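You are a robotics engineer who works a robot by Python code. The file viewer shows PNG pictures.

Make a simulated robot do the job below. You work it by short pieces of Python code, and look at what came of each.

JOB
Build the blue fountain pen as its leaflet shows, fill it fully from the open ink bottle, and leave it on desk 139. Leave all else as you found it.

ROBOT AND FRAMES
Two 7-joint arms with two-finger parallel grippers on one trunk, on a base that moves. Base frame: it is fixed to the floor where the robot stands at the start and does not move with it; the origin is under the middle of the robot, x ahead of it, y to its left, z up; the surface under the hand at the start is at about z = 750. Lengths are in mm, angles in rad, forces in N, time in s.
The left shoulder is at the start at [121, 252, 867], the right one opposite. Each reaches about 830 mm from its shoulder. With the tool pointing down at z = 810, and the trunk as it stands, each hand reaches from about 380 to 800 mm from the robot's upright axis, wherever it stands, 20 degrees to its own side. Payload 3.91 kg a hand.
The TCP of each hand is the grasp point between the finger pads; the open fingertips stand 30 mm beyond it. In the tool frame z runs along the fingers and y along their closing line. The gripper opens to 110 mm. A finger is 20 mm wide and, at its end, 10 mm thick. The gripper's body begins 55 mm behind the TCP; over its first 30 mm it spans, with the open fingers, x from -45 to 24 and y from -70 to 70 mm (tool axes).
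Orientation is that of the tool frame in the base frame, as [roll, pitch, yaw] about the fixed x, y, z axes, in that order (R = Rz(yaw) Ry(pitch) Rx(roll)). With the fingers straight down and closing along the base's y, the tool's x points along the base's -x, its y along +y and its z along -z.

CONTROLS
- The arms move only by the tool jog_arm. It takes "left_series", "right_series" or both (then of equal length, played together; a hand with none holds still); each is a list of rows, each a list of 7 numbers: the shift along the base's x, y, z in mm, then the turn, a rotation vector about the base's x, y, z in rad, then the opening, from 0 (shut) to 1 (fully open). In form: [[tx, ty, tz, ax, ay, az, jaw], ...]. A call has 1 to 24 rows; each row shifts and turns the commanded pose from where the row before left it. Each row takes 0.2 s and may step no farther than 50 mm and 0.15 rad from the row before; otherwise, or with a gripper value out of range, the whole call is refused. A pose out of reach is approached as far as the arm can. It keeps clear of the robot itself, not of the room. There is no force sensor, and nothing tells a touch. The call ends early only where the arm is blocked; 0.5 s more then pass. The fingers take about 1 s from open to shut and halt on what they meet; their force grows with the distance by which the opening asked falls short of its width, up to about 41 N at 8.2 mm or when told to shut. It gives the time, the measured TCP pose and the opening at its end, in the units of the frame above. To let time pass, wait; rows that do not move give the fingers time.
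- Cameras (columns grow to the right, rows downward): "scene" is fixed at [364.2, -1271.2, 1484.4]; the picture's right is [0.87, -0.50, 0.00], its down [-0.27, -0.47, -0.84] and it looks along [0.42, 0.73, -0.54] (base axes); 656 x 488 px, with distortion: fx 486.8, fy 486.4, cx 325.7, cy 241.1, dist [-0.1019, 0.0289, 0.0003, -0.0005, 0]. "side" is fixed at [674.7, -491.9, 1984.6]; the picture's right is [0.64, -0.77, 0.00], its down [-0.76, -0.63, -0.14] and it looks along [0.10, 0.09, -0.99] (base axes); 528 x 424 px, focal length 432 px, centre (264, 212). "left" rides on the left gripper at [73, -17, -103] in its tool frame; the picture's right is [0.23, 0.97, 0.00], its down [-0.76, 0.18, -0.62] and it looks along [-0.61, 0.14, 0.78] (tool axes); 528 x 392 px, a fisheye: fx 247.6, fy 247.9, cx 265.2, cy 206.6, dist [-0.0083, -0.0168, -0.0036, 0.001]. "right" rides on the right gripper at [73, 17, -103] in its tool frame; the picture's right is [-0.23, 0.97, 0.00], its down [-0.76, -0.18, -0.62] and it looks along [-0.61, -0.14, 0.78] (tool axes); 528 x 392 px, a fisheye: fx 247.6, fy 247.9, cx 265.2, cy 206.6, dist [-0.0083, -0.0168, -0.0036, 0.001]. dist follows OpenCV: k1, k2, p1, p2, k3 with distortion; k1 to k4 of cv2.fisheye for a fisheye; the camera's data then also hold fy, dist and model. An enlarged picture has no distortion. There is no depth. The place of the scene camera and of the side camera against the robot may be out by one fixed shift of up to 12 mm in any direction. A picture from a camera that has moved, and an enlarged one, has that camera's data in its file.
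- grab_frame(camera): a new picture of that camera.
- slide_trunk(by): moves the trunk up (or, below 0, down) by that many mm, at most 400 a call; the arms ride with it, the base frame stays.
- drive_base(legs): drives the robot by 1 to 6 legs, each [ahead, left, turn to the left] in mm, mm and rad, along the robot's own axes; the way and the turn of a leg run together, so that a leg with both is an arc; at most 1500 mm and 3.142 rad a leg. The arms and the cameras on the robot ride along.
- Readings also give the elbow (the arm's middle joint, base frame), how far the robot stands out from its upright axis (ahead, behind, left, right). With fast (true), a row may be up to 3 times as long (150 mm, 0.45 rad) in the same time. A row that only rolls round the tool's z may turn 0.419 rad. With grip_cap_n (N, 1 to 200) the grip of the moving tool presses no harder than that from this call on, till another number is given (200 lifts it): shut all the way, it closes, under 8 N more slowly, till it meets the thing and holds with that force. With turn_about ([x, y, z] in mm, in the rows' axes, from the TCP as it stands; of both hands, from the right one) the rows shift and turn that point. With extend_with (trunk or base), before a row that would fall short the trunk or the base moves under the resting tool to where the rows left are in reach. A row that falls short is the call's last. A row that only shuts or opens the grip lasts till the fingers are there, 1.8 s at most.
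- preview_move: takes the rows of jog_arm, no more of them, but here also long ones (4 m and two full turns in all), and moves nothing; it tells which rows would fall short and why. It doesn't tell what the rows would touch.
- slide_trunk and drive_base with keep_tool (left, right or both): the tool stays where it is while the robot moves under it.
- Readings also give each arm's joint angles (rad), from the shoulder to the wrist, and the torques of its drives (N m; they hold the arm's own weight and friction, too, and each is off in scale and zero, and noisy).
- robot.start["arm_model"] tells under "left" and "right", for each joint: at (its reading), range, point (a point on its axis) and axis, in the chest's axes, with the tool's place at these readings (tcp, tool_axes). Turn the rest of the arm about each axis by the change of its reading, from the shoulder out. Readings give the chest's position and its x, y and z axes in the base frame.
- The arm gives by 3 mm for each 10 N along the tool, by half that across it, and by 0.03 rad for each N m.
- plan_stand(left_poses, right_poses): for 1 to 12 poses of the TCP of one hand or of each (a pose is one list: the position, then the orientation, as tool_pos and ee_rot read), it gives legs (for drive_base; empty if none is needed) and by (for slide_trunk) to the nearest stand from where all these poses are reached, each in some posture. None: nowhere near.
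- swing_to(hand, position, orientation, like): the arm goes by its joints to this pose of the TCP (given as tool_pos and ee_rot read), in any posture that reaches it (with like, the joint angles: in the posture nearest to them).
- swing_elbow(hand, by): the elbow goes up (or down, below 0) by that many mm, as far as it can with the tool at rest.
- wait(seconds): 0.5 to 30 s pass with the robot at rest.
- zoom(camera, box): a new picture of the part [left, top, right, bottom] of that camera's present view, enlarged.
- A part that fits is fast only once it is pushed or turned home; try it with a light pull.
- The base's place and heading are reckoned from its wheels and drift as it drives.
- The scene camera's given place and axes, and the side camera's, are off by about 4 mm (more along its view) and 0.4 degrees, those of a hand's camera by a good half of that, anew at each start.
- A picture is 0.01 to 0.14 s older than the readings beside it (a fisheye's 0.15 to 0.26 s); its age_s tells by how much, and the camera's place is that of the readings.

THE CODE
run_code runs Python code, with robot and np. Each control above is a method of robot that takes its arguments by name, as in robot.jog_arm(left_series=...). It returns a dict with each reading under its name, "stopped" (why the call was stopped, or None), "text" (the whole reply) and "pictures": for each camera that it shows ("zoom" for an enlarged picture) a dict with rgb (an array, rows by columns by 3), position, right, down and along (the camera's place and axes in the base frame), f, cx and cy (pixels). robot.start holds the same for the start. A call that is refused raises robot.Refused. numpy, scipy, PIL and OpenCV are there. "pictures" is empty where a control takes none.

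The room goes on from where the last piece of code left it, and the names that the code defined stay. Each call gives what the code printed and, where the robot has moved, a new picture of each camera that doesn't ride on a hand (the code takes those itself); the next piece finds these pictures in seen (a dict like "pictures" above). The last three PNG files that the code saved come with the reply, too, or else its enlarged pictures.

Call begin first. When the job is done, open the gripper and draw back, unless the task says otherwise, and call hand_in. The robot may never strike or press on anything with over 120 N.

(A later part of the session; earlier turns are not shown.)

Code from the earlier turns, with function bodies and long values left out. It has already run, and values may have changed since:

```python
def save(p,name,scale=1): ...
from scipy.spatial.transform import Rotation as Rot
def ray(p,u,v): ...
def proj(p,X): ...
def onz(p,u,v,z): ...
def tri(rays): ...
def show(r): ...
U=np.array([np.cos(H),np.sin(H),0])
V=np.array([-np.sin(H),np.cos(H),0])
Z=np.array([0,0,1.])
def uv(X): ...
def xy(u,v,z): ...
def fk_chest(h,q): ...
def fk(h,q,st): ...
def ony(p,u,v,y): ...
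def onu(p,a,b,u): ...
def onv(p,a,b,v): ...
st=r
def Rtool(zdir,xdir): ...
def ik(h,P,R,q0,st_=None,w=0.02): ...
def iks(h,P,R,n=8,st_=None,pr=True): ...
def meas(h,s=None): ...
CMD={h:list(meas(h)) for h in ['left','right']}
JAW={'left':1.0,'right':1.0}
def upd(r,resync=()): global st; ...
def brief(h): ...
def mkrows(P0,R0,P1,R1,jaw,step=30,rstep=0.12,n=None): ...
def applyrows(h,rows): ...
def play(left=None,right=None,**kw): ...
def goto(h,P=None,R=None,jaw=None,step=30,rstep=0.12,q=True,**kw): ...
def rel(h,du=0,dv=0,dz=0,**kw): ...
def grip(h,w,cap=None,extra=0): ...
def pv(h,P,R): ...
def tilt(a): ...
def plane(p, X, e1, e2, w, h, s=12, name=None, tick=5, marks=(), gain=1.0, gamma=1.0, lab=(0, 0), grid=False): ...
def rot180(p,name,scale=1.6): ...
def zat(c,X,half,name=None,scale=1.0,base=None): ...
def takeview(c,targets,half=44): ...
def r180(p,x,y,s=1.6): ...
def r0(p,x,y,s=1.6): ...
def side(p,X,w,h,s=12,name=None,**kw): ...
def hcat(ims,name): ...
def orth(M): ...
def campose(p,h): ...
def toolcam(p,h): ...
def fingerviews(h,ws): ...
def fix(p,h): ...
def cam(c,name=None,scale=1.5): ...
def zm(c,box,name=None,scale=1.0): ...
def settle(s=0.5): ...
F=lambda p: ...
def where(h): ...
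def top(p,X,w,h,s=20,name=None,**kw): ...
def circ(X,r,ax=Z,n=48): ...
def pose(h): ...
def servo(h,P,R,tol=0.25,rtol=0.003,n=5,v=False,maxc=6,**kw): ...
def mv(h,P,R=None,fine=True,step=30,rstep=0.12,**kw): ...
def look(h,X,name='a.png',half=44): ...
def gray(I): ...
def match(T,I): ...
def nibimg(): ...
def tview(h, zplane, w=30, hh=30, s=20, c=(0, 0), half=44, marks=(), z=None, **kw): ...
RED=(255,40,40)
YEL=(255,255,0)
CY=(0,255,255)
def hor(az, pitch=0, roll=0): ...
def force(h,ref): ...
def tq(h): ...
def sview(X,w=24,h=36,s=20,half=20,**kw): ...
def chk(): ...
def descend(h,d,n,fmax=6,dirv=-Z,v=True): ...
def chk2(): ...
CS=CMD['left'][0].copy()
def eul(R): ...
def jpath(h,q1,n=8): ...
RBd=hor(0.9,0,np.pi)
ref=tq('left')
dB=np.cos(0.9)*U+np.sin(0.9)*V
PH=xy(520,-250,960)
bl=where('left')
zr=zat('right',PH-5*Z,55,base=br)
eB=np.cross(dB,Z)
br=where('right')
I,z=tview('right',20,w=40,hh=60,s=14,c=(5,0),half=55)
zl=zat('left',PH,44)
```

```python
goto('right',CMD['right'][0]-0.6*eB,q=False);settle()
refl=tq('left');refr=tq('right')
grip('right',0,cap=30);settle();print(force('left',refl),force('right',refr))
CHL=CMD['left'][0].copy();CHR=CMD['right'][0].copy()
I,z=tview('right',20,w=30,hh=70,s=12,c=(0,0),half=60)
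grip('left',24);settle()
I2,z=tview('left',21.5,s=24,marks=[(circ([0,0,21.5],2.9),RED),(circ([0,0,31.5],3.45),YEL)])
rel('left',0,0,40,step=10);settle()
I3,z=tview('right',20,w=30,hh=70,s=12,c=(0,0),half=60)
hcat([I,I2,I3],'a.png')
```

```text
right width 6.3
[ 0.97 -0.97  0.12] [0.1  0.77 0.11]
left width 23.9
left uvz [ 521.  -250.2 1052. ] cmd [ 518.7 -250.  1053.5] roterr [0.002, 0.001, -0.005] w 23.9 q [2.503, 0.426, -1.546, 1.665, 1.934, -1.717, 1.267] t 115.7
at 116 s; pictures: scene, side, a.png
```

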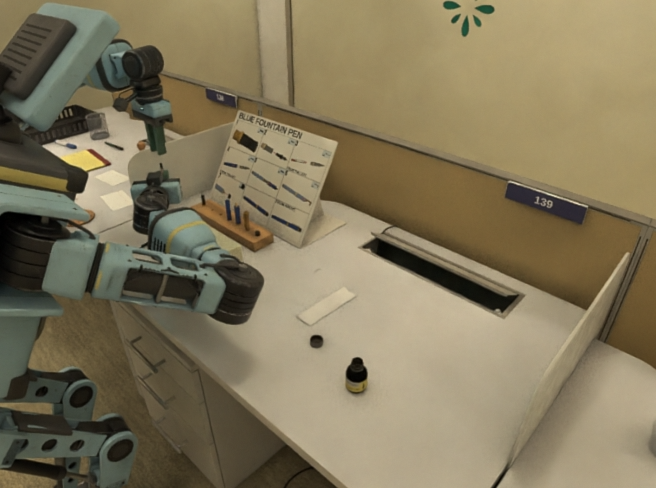

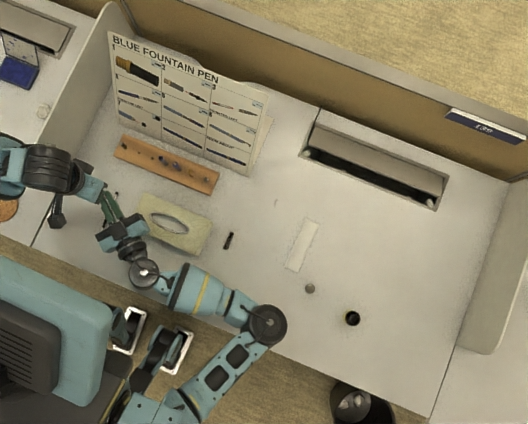

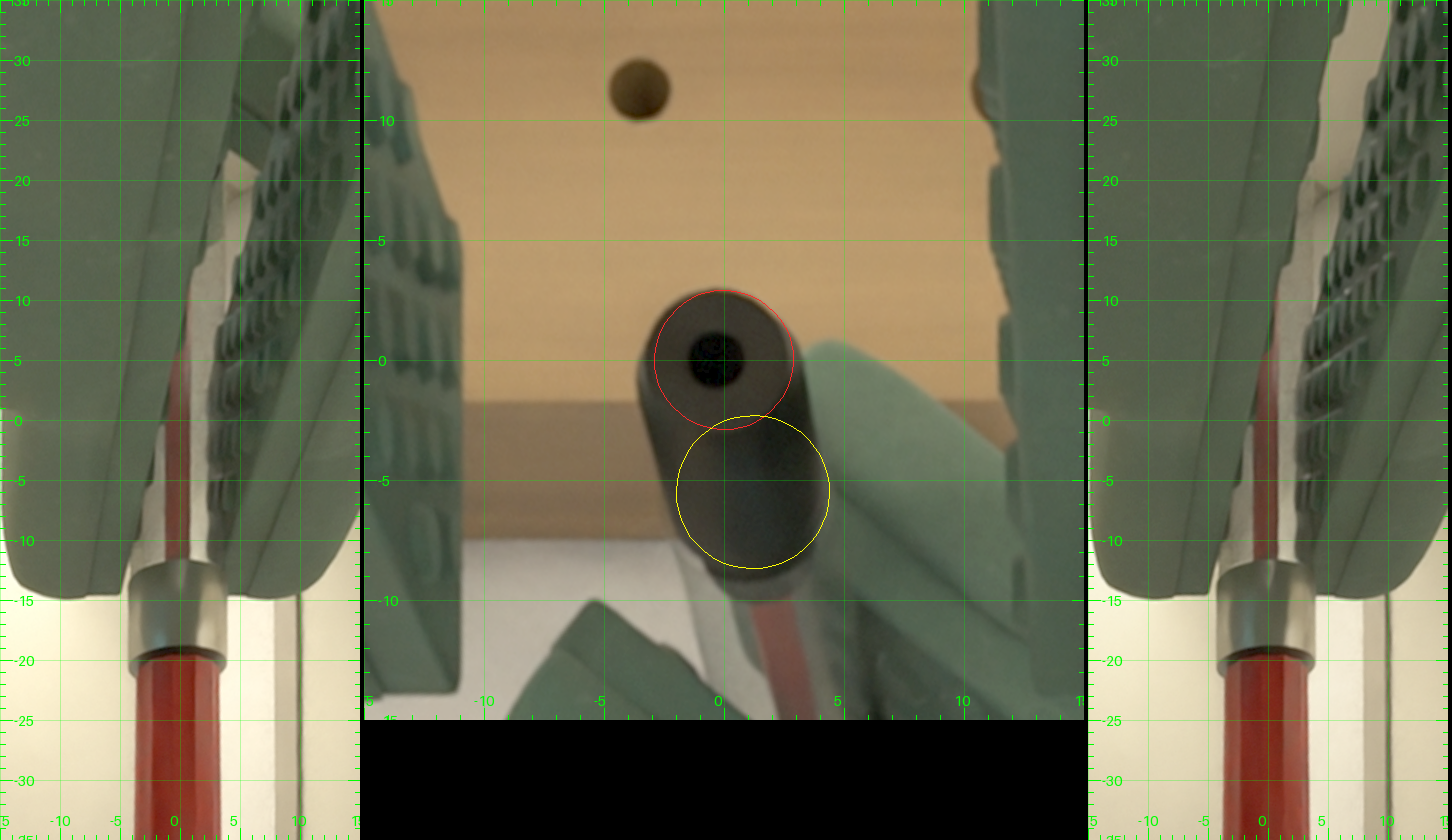

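```python
Cs=uv(CS);print(Cs)
goto('left',xy(Cs[0]+0.3,Cs[1]-0.3,1000),step=30,q=False)
goto('left',xy(Cs[0]+0.3,Cs[1]-0.3,880),step=25,q=False);settle();where('left')
I0,z=tview('left',63,s=20,marks=[(circ([0,0,63],4.5),RED),(circ([0,0,69],5.4),YEL)])
goto('left',xy(Cs[0]+0.3,Cs[1]-0.3,817.5),step=12,q=False);settle();where('left')
I,z=tview('left',6.5,hh=44,s=18,c=(6,0),half=55,marks=[(circ([0,0,0.5],4.5),RED),(circ([0,0,6.5],5.4),YEL),(circ([0,0,36.3],6.7),CY)])
hcat([I0,I],'a.png')
```

```text
[ 673.76 -169.21  840.02]
left campose [ 674.87 -169.85  879.56] cmd [ 674.06 -169.51  880.  ] read [ 675.4 -170.1  879.4] rot [0.0028, -0.0009, -0.0041]
left campose [ 676.48 -169.35  817.  ] cmd [ 674.06 -169.51  817.5 ] read [ 675.8 -169.4  816. ] rot [0.0018, -0.0003, -0.0044]
at 122 s; pictures: scene, side, a.png
```

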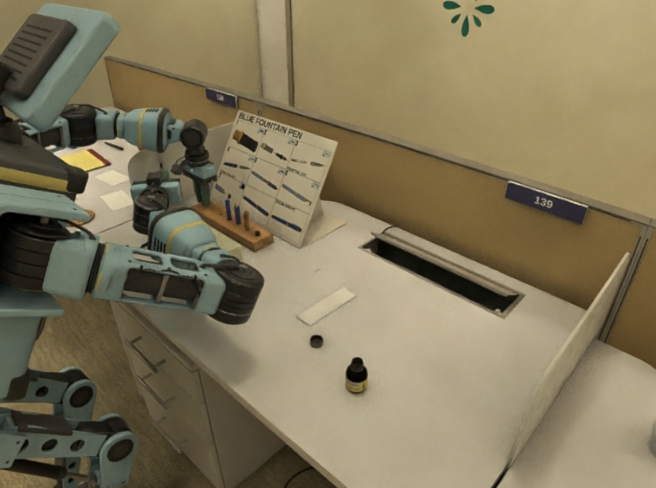

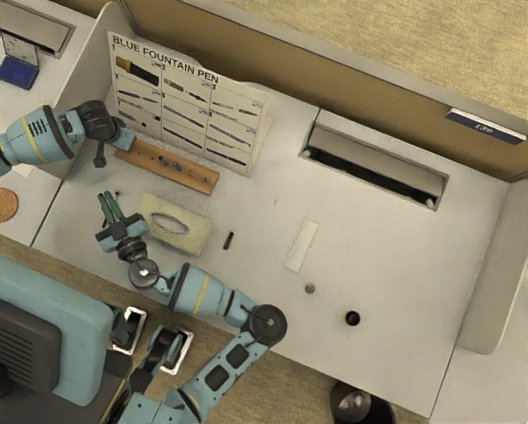

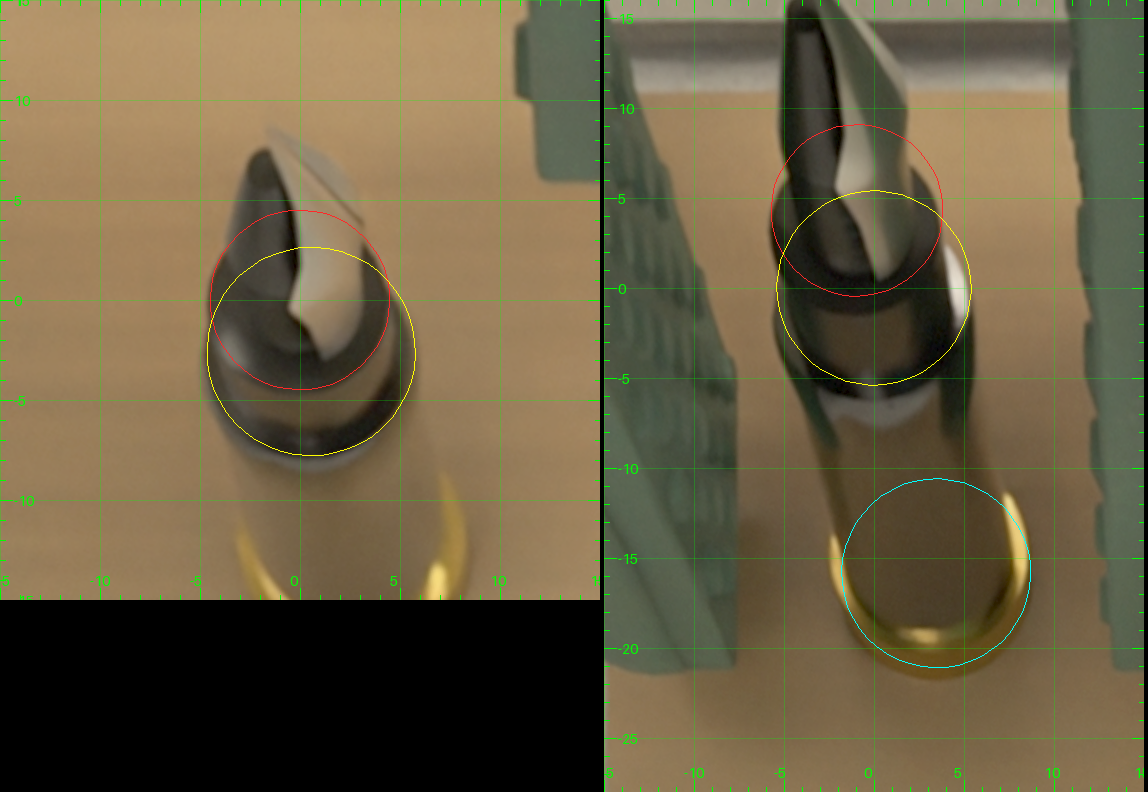

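```python
rel('left',-0.6,0,0,q=False);settle()
grip('left',0,cap=30);settle();ref=tq('left')
mk=[(circ([0,0,0.5],4.5),RED),(circ([0,0,6.5],5.4),YEL),(circ([0,0,36.3],6.7),CY)]
I0,z=tview('left',6.5,hh=44,s=18,c=(6,0),half=55,marks=mk)
rel('left',0,0,14,step=5,q=False);settle();print(force('left',ref))
rel('left',0,0,220,step=25,q=False)
# over the converter: its top is at left tool z=21.5 for CHL; section end at about 45
goto('left',CHL+(23.5+15)*Z,step=25);settle();where('left')
I,z=tview('left',45,hh=44,s=18,c=(-3,0),half=55,marks=[(circ([0,0,36.3],6.7),CY),(circ([0,0,45],5.3),YEL),(circ([0,0,60],2.9),RED)])
hcat([I0,I,sview(xy(520.5,-250,1000),30,60,13)],'a.png')
cam('right','b.png')
```

```text
left width 10.8
[-4.02  0.63  1.45]
left uvz [ 520.  -248.3 1049.1] cmd [ 518.7 -250.  1052. ] roterr [0.002, 0.001, -0.001] w 10.8 q [2.532, 0.429, -1.583, 1.67, 1.953, -1.693, 1.258] t 130.3
left campose [ 520.51 -249.56 1051.12] cmd [ 518.7 -250.  1052. ] read [ 520.4 -248.2 1049.2] rot [0.0027, -0.0004, -0.0038]
at 131 s; pictures: scene, side, a.png, b.png
```

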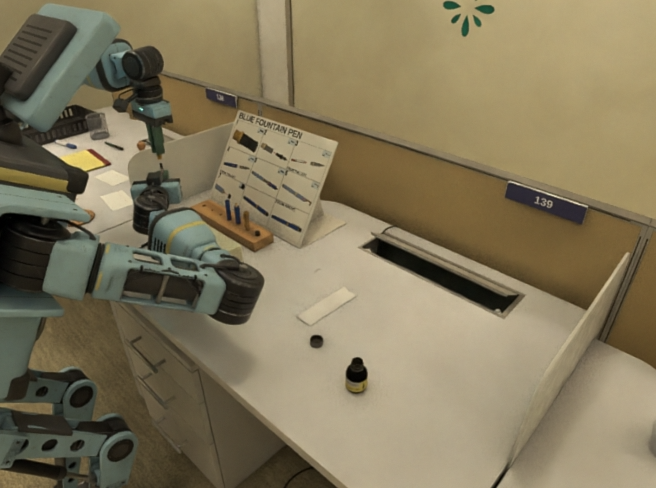

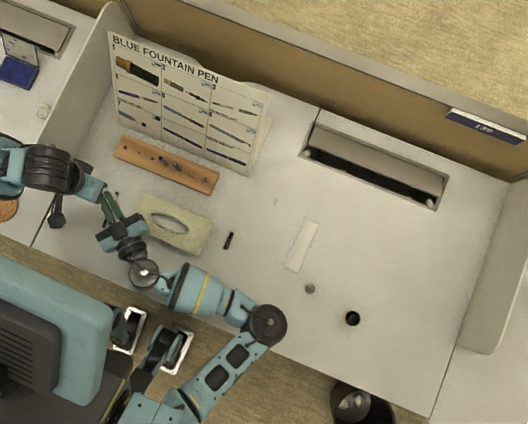

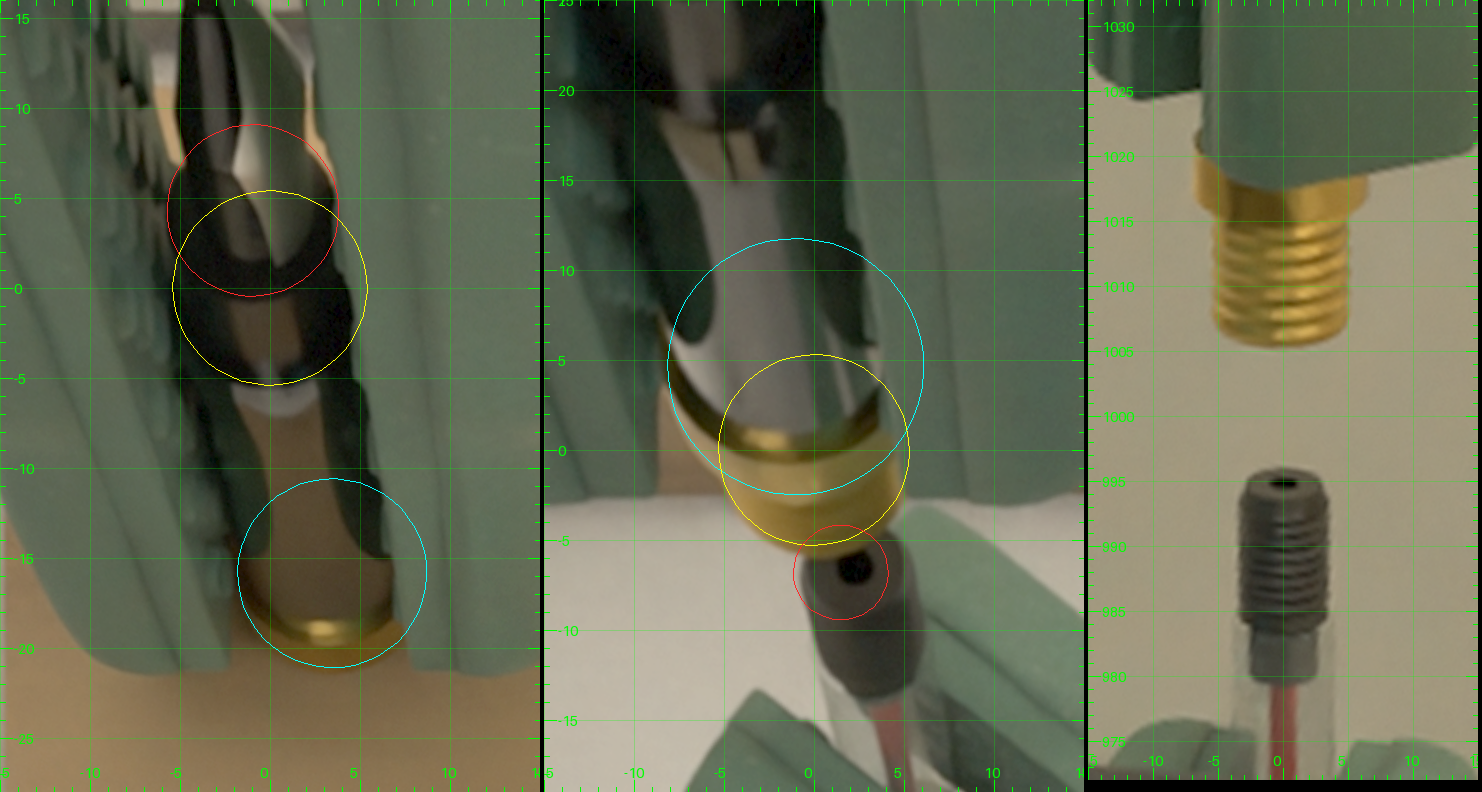

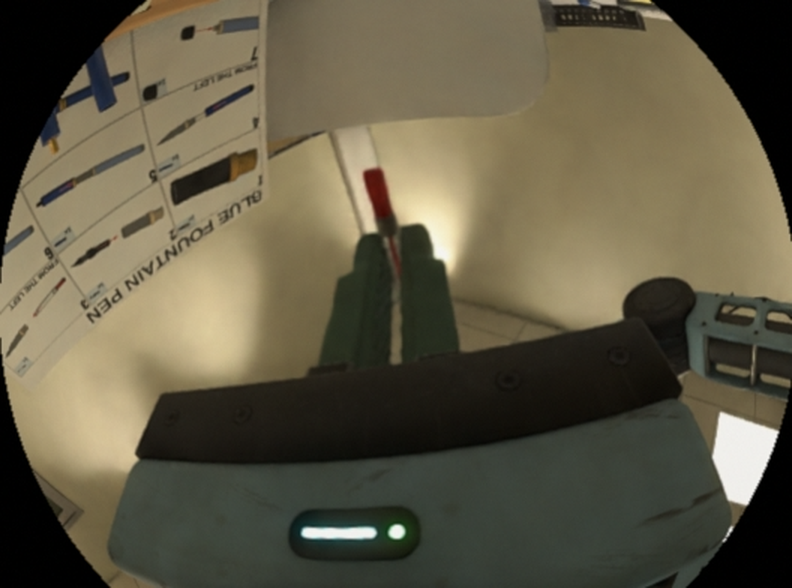

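```python
def spin(h,ang,dz=0,rs=0.3,axis=Z,**kw):
    n=max(1,int(np.ceil(abs(ang)/rs)))
    if abs(dz)>1e-9: n=max(1,int(np.ceil(abs(ang)/min(rs,0.14))))
    ax=CMD[h][1][:,2]*np.sign(CMD[h][1][:,2]@axis)
    rows=[list(map(float,np.r_[axis*dz/n,ax*ang/n,JAW[h]]))]*n
    return play(**{h:rows},**kw)
rel('left',-0.2,-0.7,-6,step=4,q=False)
spin('left',1.5);settle();brief('left');where('left')
mk=[(circ([0,0,47],5.2),YEL),(circ([0,0,53.5],2.9),RED),(circ([0,0,63.5],3.45),RED)]
I,z=tview('left',47,hh=36,s=20,c=(0,0),marks=mk)
hcat([I,sview(xy(520.5,-250,995),30,40,18)],'a.png')
```

```text
left uvz [ 520.9 -250.5 1044.4] cmd [ 518.5 -250.7 1046. ] roterr [-0.003, -0.001, -0.001] w 10.8 q [2.662, 0.417, -1.773, 1.681, 2.059, -1.55, 2.705] t 133.6
left campose [ 519.8  -248.85 1044.24] cmd [ 518.5 -250.7 1046. ] read [ 520.9 -250.5 1044.4] rot [-0.0018, 0.0012, -0.0012]
at 134 s; pictures: scene, side, a.png
```

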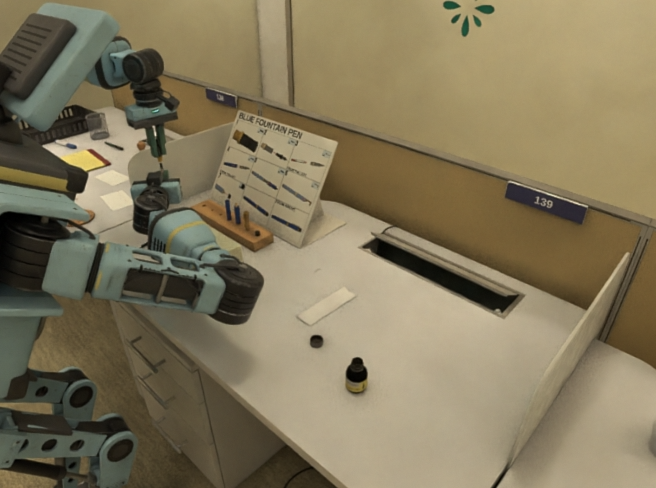

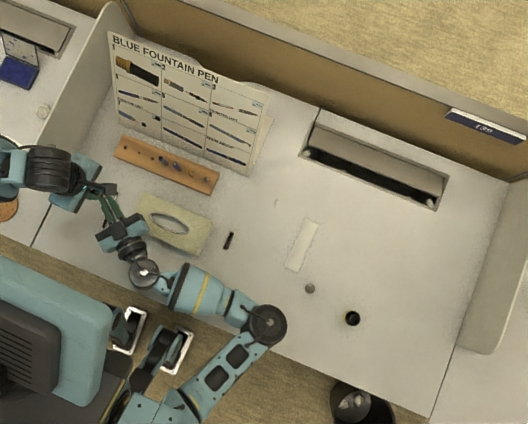

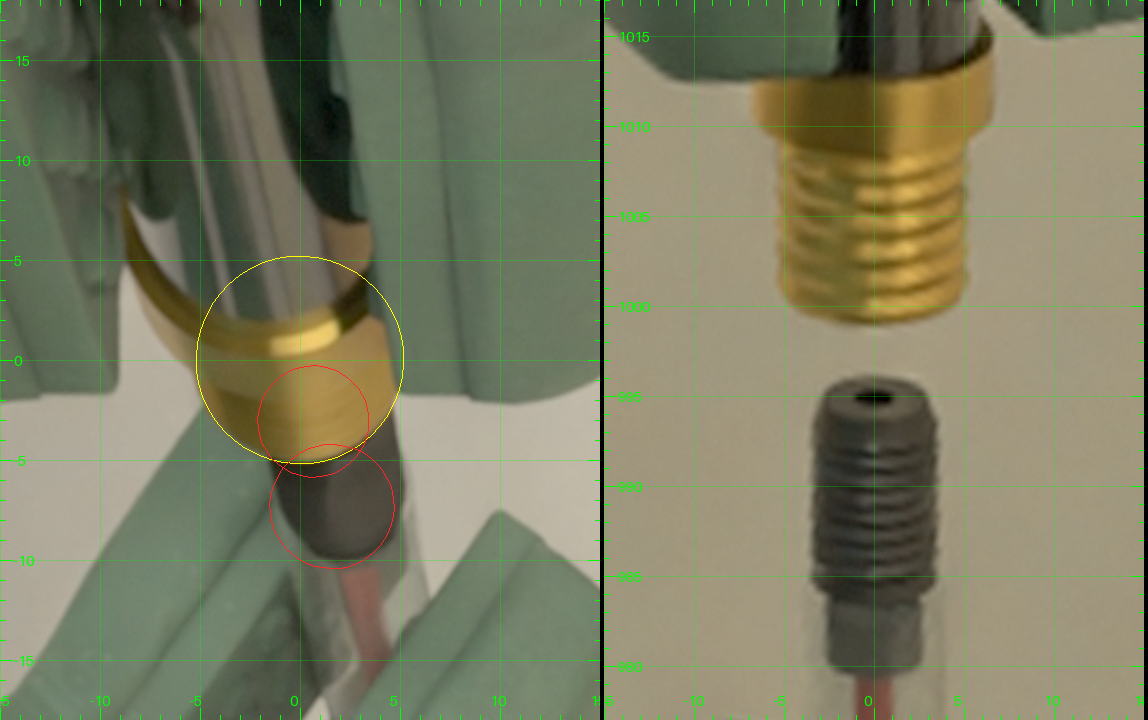

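```python
rel('left',0.4,0.3,-4,step=2,q=False);settle();ref=tq('left');refr=tq('right')
i0=sview(xy(520.5,-250,995),24,40,18)
descend('left',1.5,7,3.5)
print(force('right',refr))
hcat([i0,sview(xy(520.5,-250,995),24,40,18)],'a.png')
```

```text
cmd [ 518.9 -250.4 1040.5] cam [ 520.2 -250.  1040.2] read [ 520.4 -250.1 1039.7] F [ 1.  -4.6 -2.3] w 10.8
cmd [ 518.9 -250.4 1039. ] cam [ 520.5 -249.6 1037.5] read [ 519.9 -250.7 1037.9] F [ 3.4 -2.7 -2.3] w 10.8
cmd [ 518.9 -250.4 1037.5] cam [ 519.7 -249.9 1036.1] read [ 520.8 -250.  1036.1] F [ 2.7 -2.7 -1.1] w 10.8
cmd [ 518.9 -250.4 1036. ] cam [ 519.7 -250.6 1036.4] read [ 520.9 -251.  1035. ] F [ 2.6 -2.5 -0.3] w 10.8
cmd [ 518.9 -250.4 1034.5] cam [ 519.9 -248.6 1033.8] read [ 519.1 -250.5 1033.2] F [ 2.8 -3.2 -2.1] w 10.8
cmd [ 518.9 -250.4 1033. ] cam [ 521.  -249.1 1032.3] read [ 521.4 -250.4 1031.8] F [ 3.  -1.  -1.6] w 10.8
cmd [ 518.9 -250.4 1031.5] cam [ 520.1 -249.  1030.7] read [ 519.5 -250.1 1031.5] F [ 2.7 -1.9  1.8] w 10.8
[ 0.21 -0.57 -3.21]
at 142 s; pictures: scene, side, a.png
```

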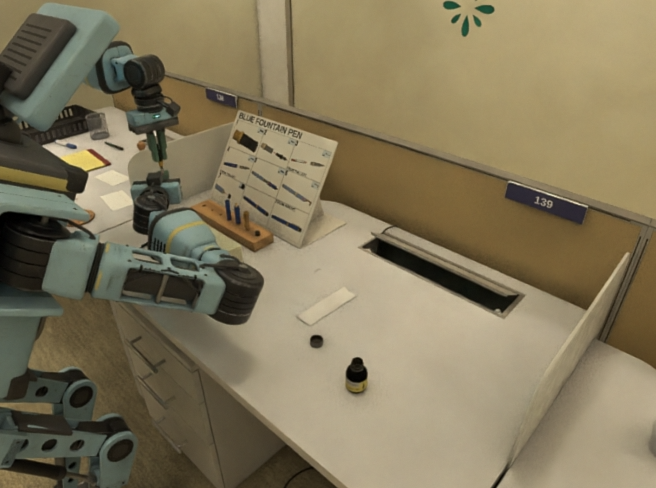

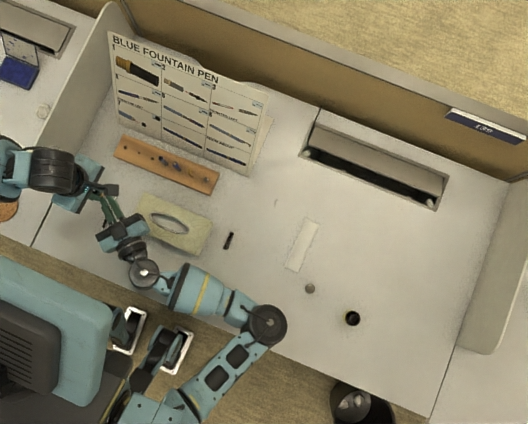

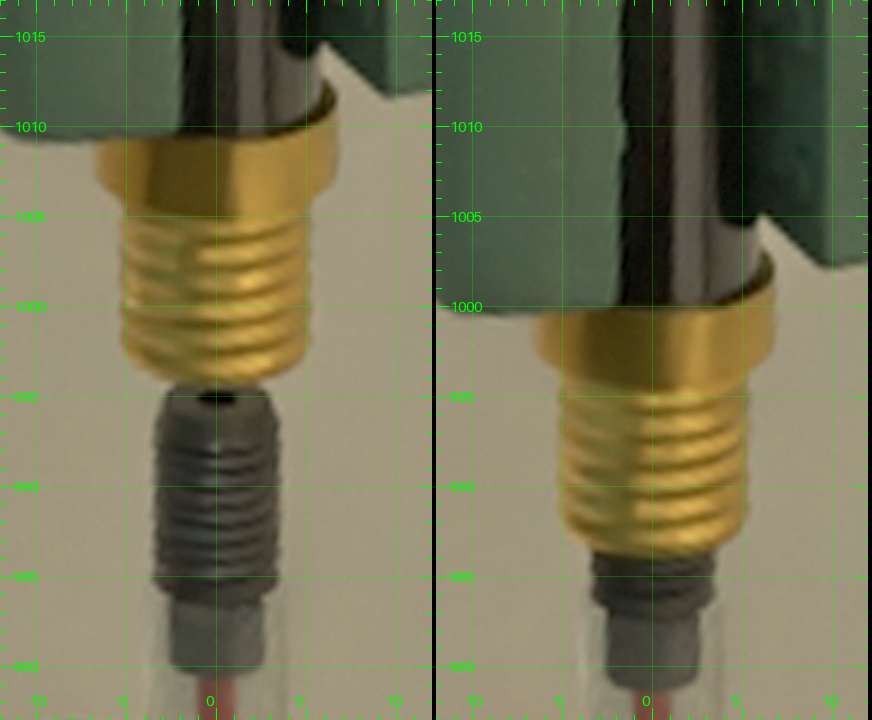

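```python
def stat(tag=''):
    print(tag,'q7 %.2f'%st['left_joint angles'][6],'t7 %.2f'%st['left_joint torques'][6],'z %.1f'%meas('left')[0][2],'cmdz %.1f'%CMD['left'][0][2],'Fr',force('right',refr).round(1),'w',st['left_width'],st['right_width'],'yawerr %.3f'%Rot.from_matrix(meas('left')[1]@CMD['left'][1].T).as_rotvec()[2],'t',st['time'])
ims=[]
for k in range(4):
    ok=spin('left',-1.35,dz=-0.25);settle();stat()
    ims.append(sview(xy(520.5,-250,990),20,30,18))
    if not ok: break
hcat(ims,'a.png')
```

```text
q7 1.42 t7 -0.02 z 1031.5 cmdz 1031.2 Fr [-0.4 -0.9 -2.7] w 10.8 6.6 yawerr -0.003 t 144.9
 q7 0.10 t7 0.15 z 1031.6 cmdz 1031.0 Fr [-0.2  1.1 -1.4] w 10.8 6.6 yawerr 0.002 t 147.7
 q7 -1.23 t7 0.06 z 1031.2 cmdz 1030.7 Fr [ 0.6  1.4 -2.1] w 10.8 6.6 yawerr 0.004 t 150.5
 q7 -2.57 t7 -0.07 z 1031.7 cmdz 1030.5 Fr [-0.9  0.5 -1. ] w 10.8 6.6 yawerr 0.004 t 153.3
at 153 s; pictures: scene, side, a.png
```

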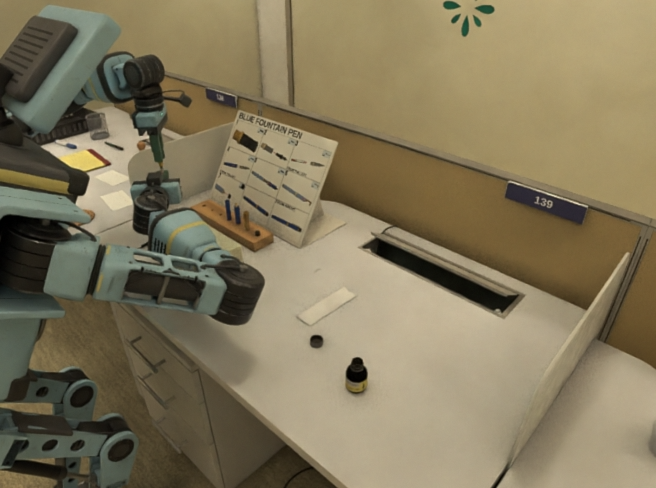

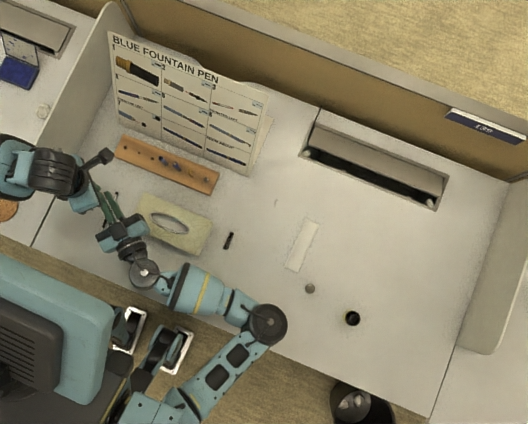

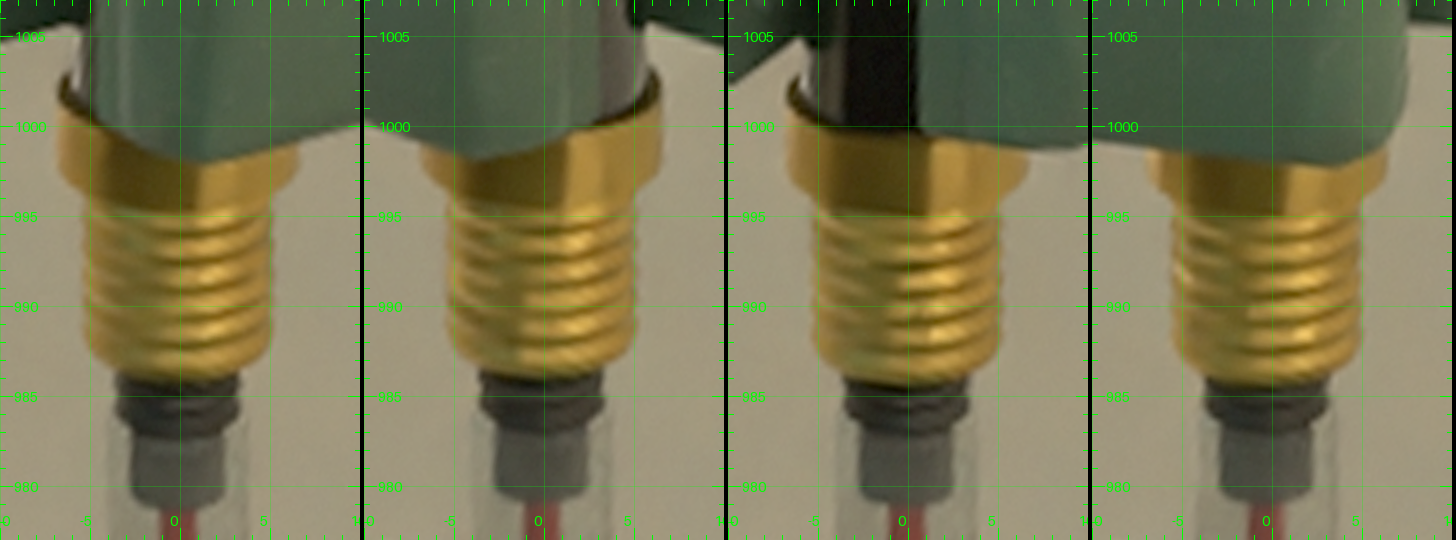

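```python
def rewind(openw=22,ang=5.4,cap=30,dz=0):
    grip('left',openw);ok=spin('left',ang,rs=0.4)
    if dz: rel('left',0,0,dz,q=False)
    grip('left',0,cap=cap);settle();return ok
ims=[]
for s_ in range(2):
    rewind(dz=0);stat('regrip')
    for k in range(2):
        ok=spin('left',-2.7,dz=-0.4);settle();stat()
        ims.append(sview(xy(520.5,-250,990),20,30,18))
        if not ok: break
hcat(ims,'a.png')
```

```text
left width 21.6
left width 10.4
regrip q7 2.69 t7 0.03 z 1030.1 cmdz 1030.5 Fr [-0.8  1.3  0. ] w 10.4 6.6 yawerr -0.001 t 158.6
 q7 0.10 t7 0.07 z 1030.5 cmdz 1030.1 Fr [0.7 0.5 0.2] w 10.4 6.6 yawerr 0.008 t 163.6
 q7 -2.58 t7 0.10 z 1030.1 cmdz 1029.7 Fr [0.6 1.2 0.7] w 10.4 6.6 yawerr 0.005 t 168.5
left width 21.6
left width 10.7
regrip q7 2.69 t7 -0.01 z 1030.2 cmdz 1029.7 Fr [ 0.3 -0.2 -0.2] w 10.7 6.6 yawerr 0.010 t 173.5
 q7 0.10 t7 0.00 z 1029.7 cmdz 1029.3 Fr [0.6 1.7 1.9] w 10.7 6.6 yawerr 0.010 t 178.4
 q7 -2.57 t7 -0.04 z 1031.0 cmdz 1028.9 Fr [1.  2.1 0.6] w 10.7 6.6 yawerr 0.011 t 183.3
at 183 s; pictures: scene, side, a.png
```

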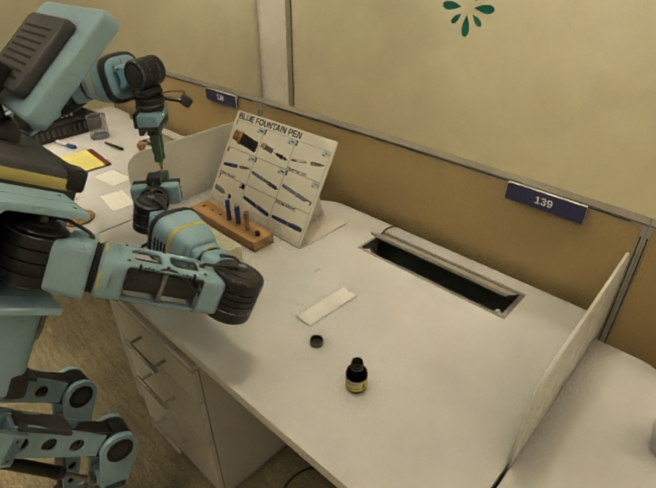

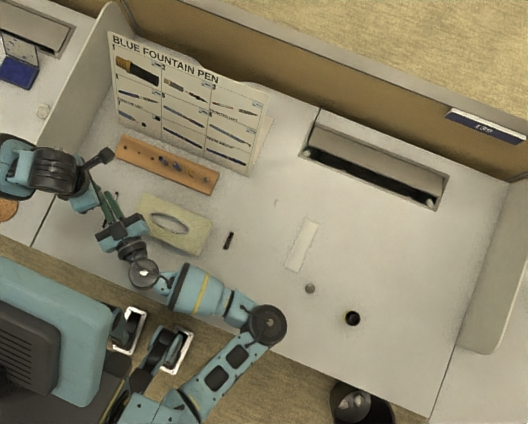

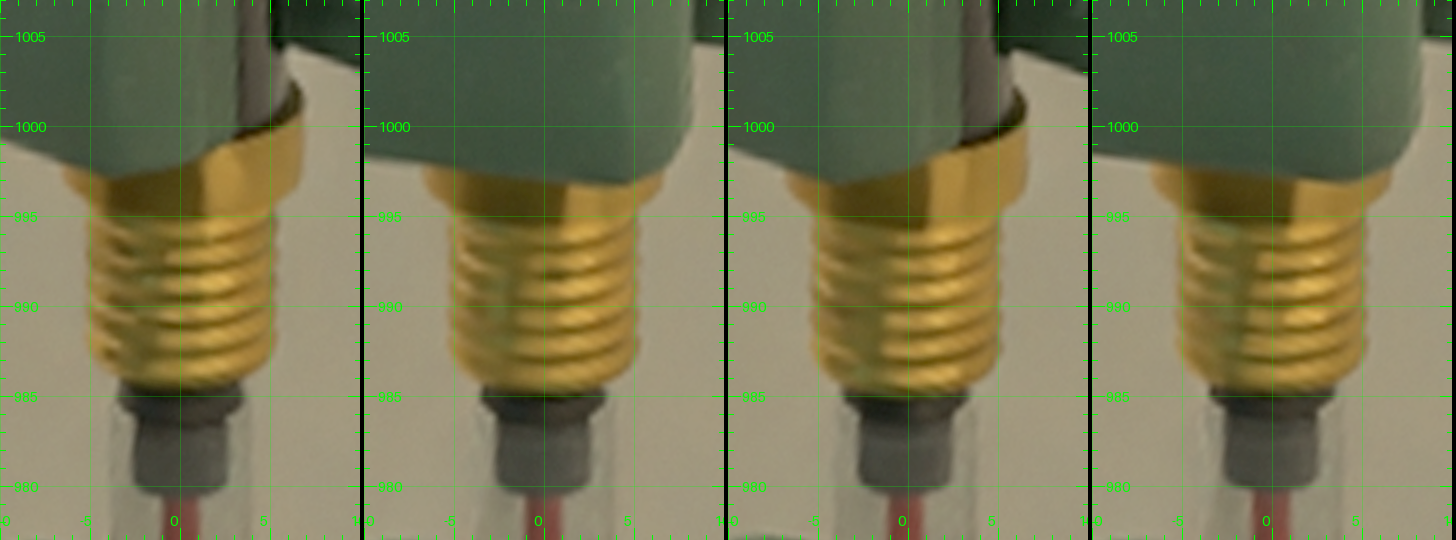

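```python
def knob(): return tview('right',20,w=14,hh=34,s=22,c=(25,0),half=44)[0].convert('RGB')
def gapview(): return sview(xy(520.5,-250,986),16,22,34,half=14)
k0=knob();rewind();k1=knob();g0=gapview()
ks=[k0,k1]
for a in (0.2,0.2,0.2):
    spin('left',-a,rs=0.1);settle();stat();ks.append(knob())
hcat(ks,'a.png');hcat([g0,gapview()],'b.png')
```

```text
left width 21.7
left width 10.6
 q7 2.52 t7 -0.12 z 1029.5 cmdz 1028.9 Fr [1.2 1.9 0.2] w 10.6 6.6 yawerr 0.014 t 189.8
 q7 2.32 t7 -0.11 z 1029.2 cmdz 1028.9 Fr [ 0.1  1.6 -0.6] w 10.6 6.5 yawerr 0.011 t 191.1
 q7 2.13 t7 -0.07 z 1029.3 cmdz 1028.9 Fr [0.7 2.  0. ] w 10.6 6.6 yawerr 0.013 t 192.4
at 192 s; pictures: scene, side, a.png, b.png
```

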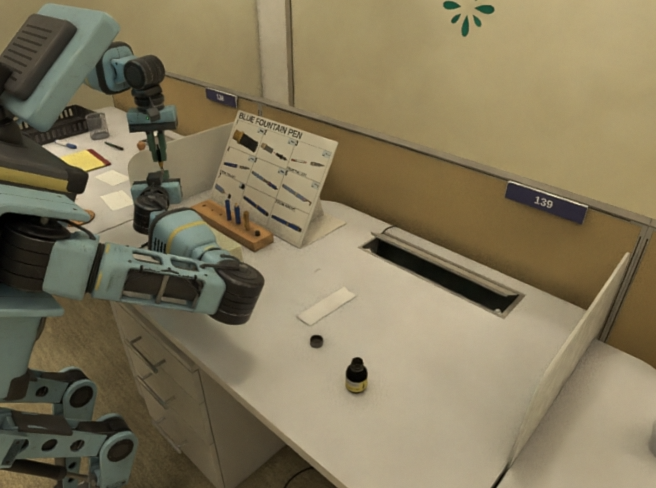

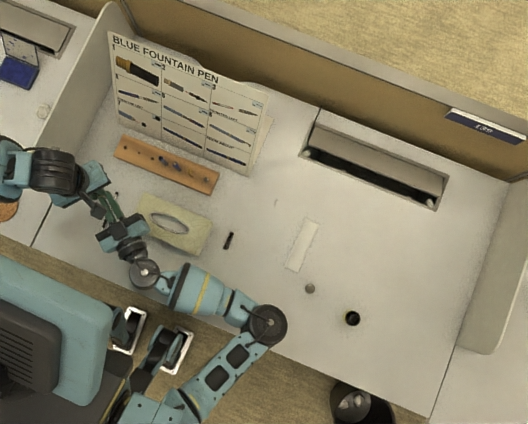

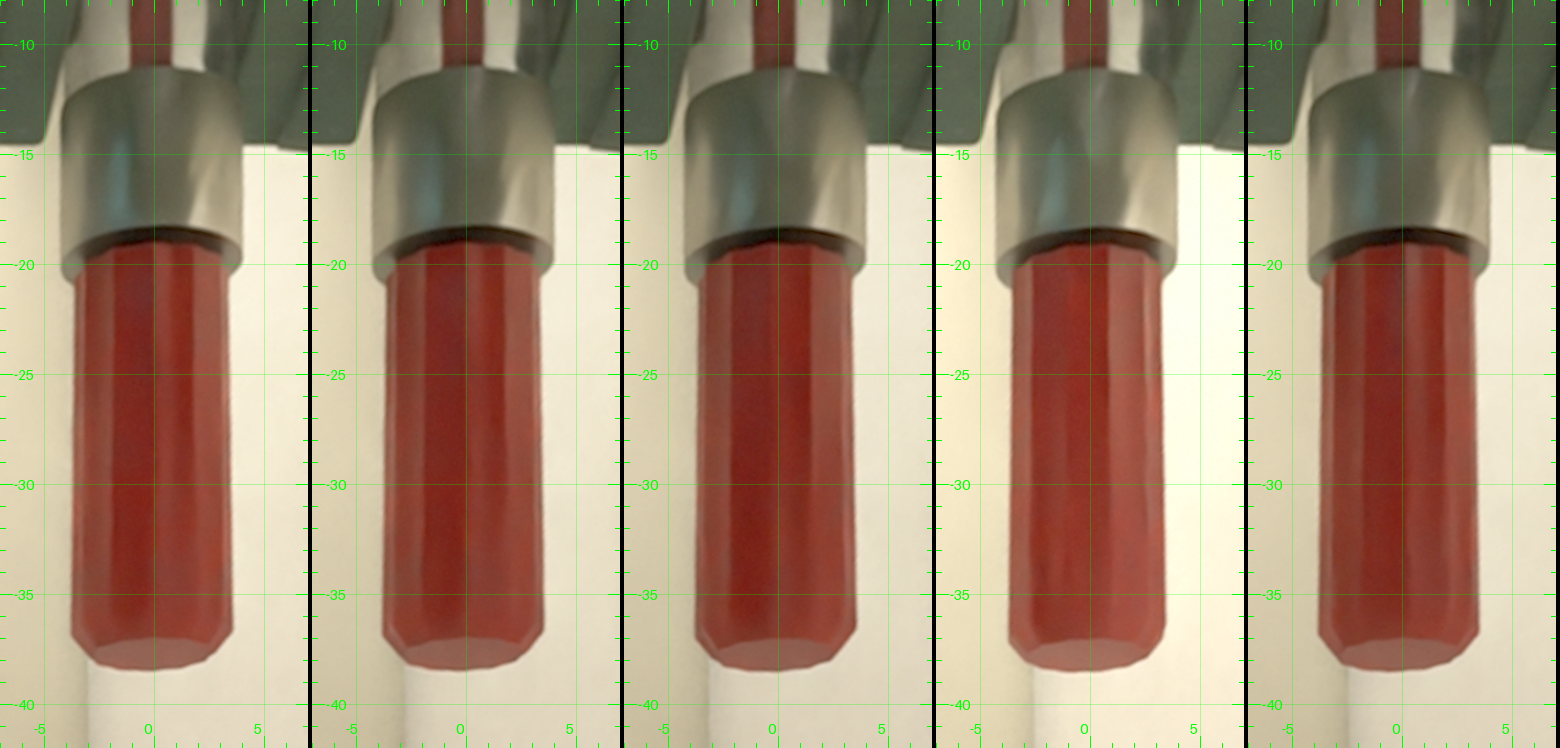

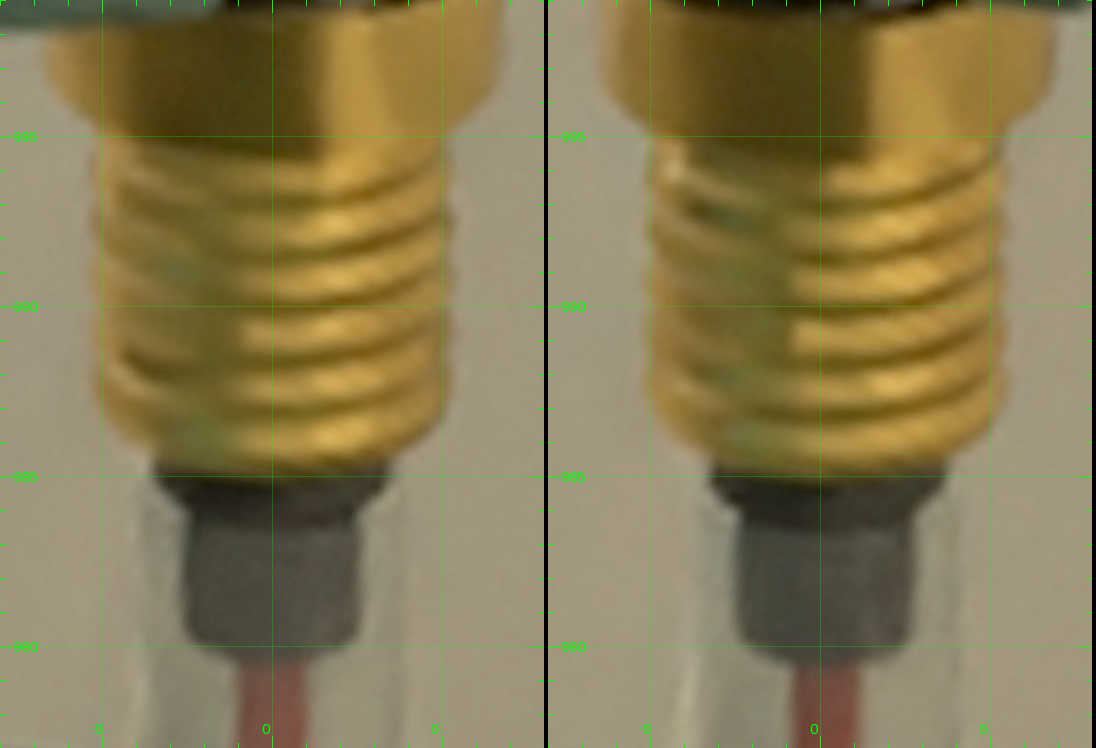

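```python
refr=tq('right');ref=tq('left');g0=gapview()
rel('left',0,0,4,step=2,q=False);settle();print(force('left',ref),force('right',refr));g1=gapview()
rel('left',0,0,-4,step=2,q=False);settle();print(force('left',ref),force('right',refr))
hcat([g0,g1],'a.png')
grip('left',26);spin('left',-0.9,rs=0.3);settle();CSEC=[CMD['left'][0].copy(),CMD['left'][1].copy()];CSECR=CMD['right'][0].copy();where('left');where('right')
I,z=tview('left',7.5,hh=44,s=18,c=(6,0),half=55,marks=[(circ([0,0,1.5],4.5),RED),(circ([0,0,7.5],5.4),YEL),(circ([0,0,37.3],6.7),CY)])
rel('left',0,0,75,step=15);settle()
hcat([I,sview(xy(520.5,-250,1010),30,100,8,half=30)],'b.png')
zm('scene',[338,345,378,397],'c.png',1.4)
```

```text
[-0.81  0.36 -5.17] [-0.65 -0.81  5.41]
[ 2.22 -0.73 -0.2 ] [-0.69 -1.35  0.05]
left width 25.5
left campose [ 521.13 -250.05 1030.85] cmd [ 518.9 -250.4 1028.9] read [ 519.7 -250.2 1030. ] rot [0.0033, -0.0007, 0.0109]
right campose [ 507.71 -266.08  958.99] cmd [ 506.87 -266.39  959.  ] read [ 507.1 -266.8  959.4] rot [0.0021, 0.002, -0.0003]
left uvz [ 520.4 -250.4 1106.9] cmd [ 518.9 -250.4 1103.9] roterr [0.001, -0.001, 0.01] w 25.5 q [2.656, 0.391, -1.602, 1.557, 2.059, -1.749, 1.213] t 198.2
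at 199 s; pictures: scene, side, a.png, b.png, c.png
```

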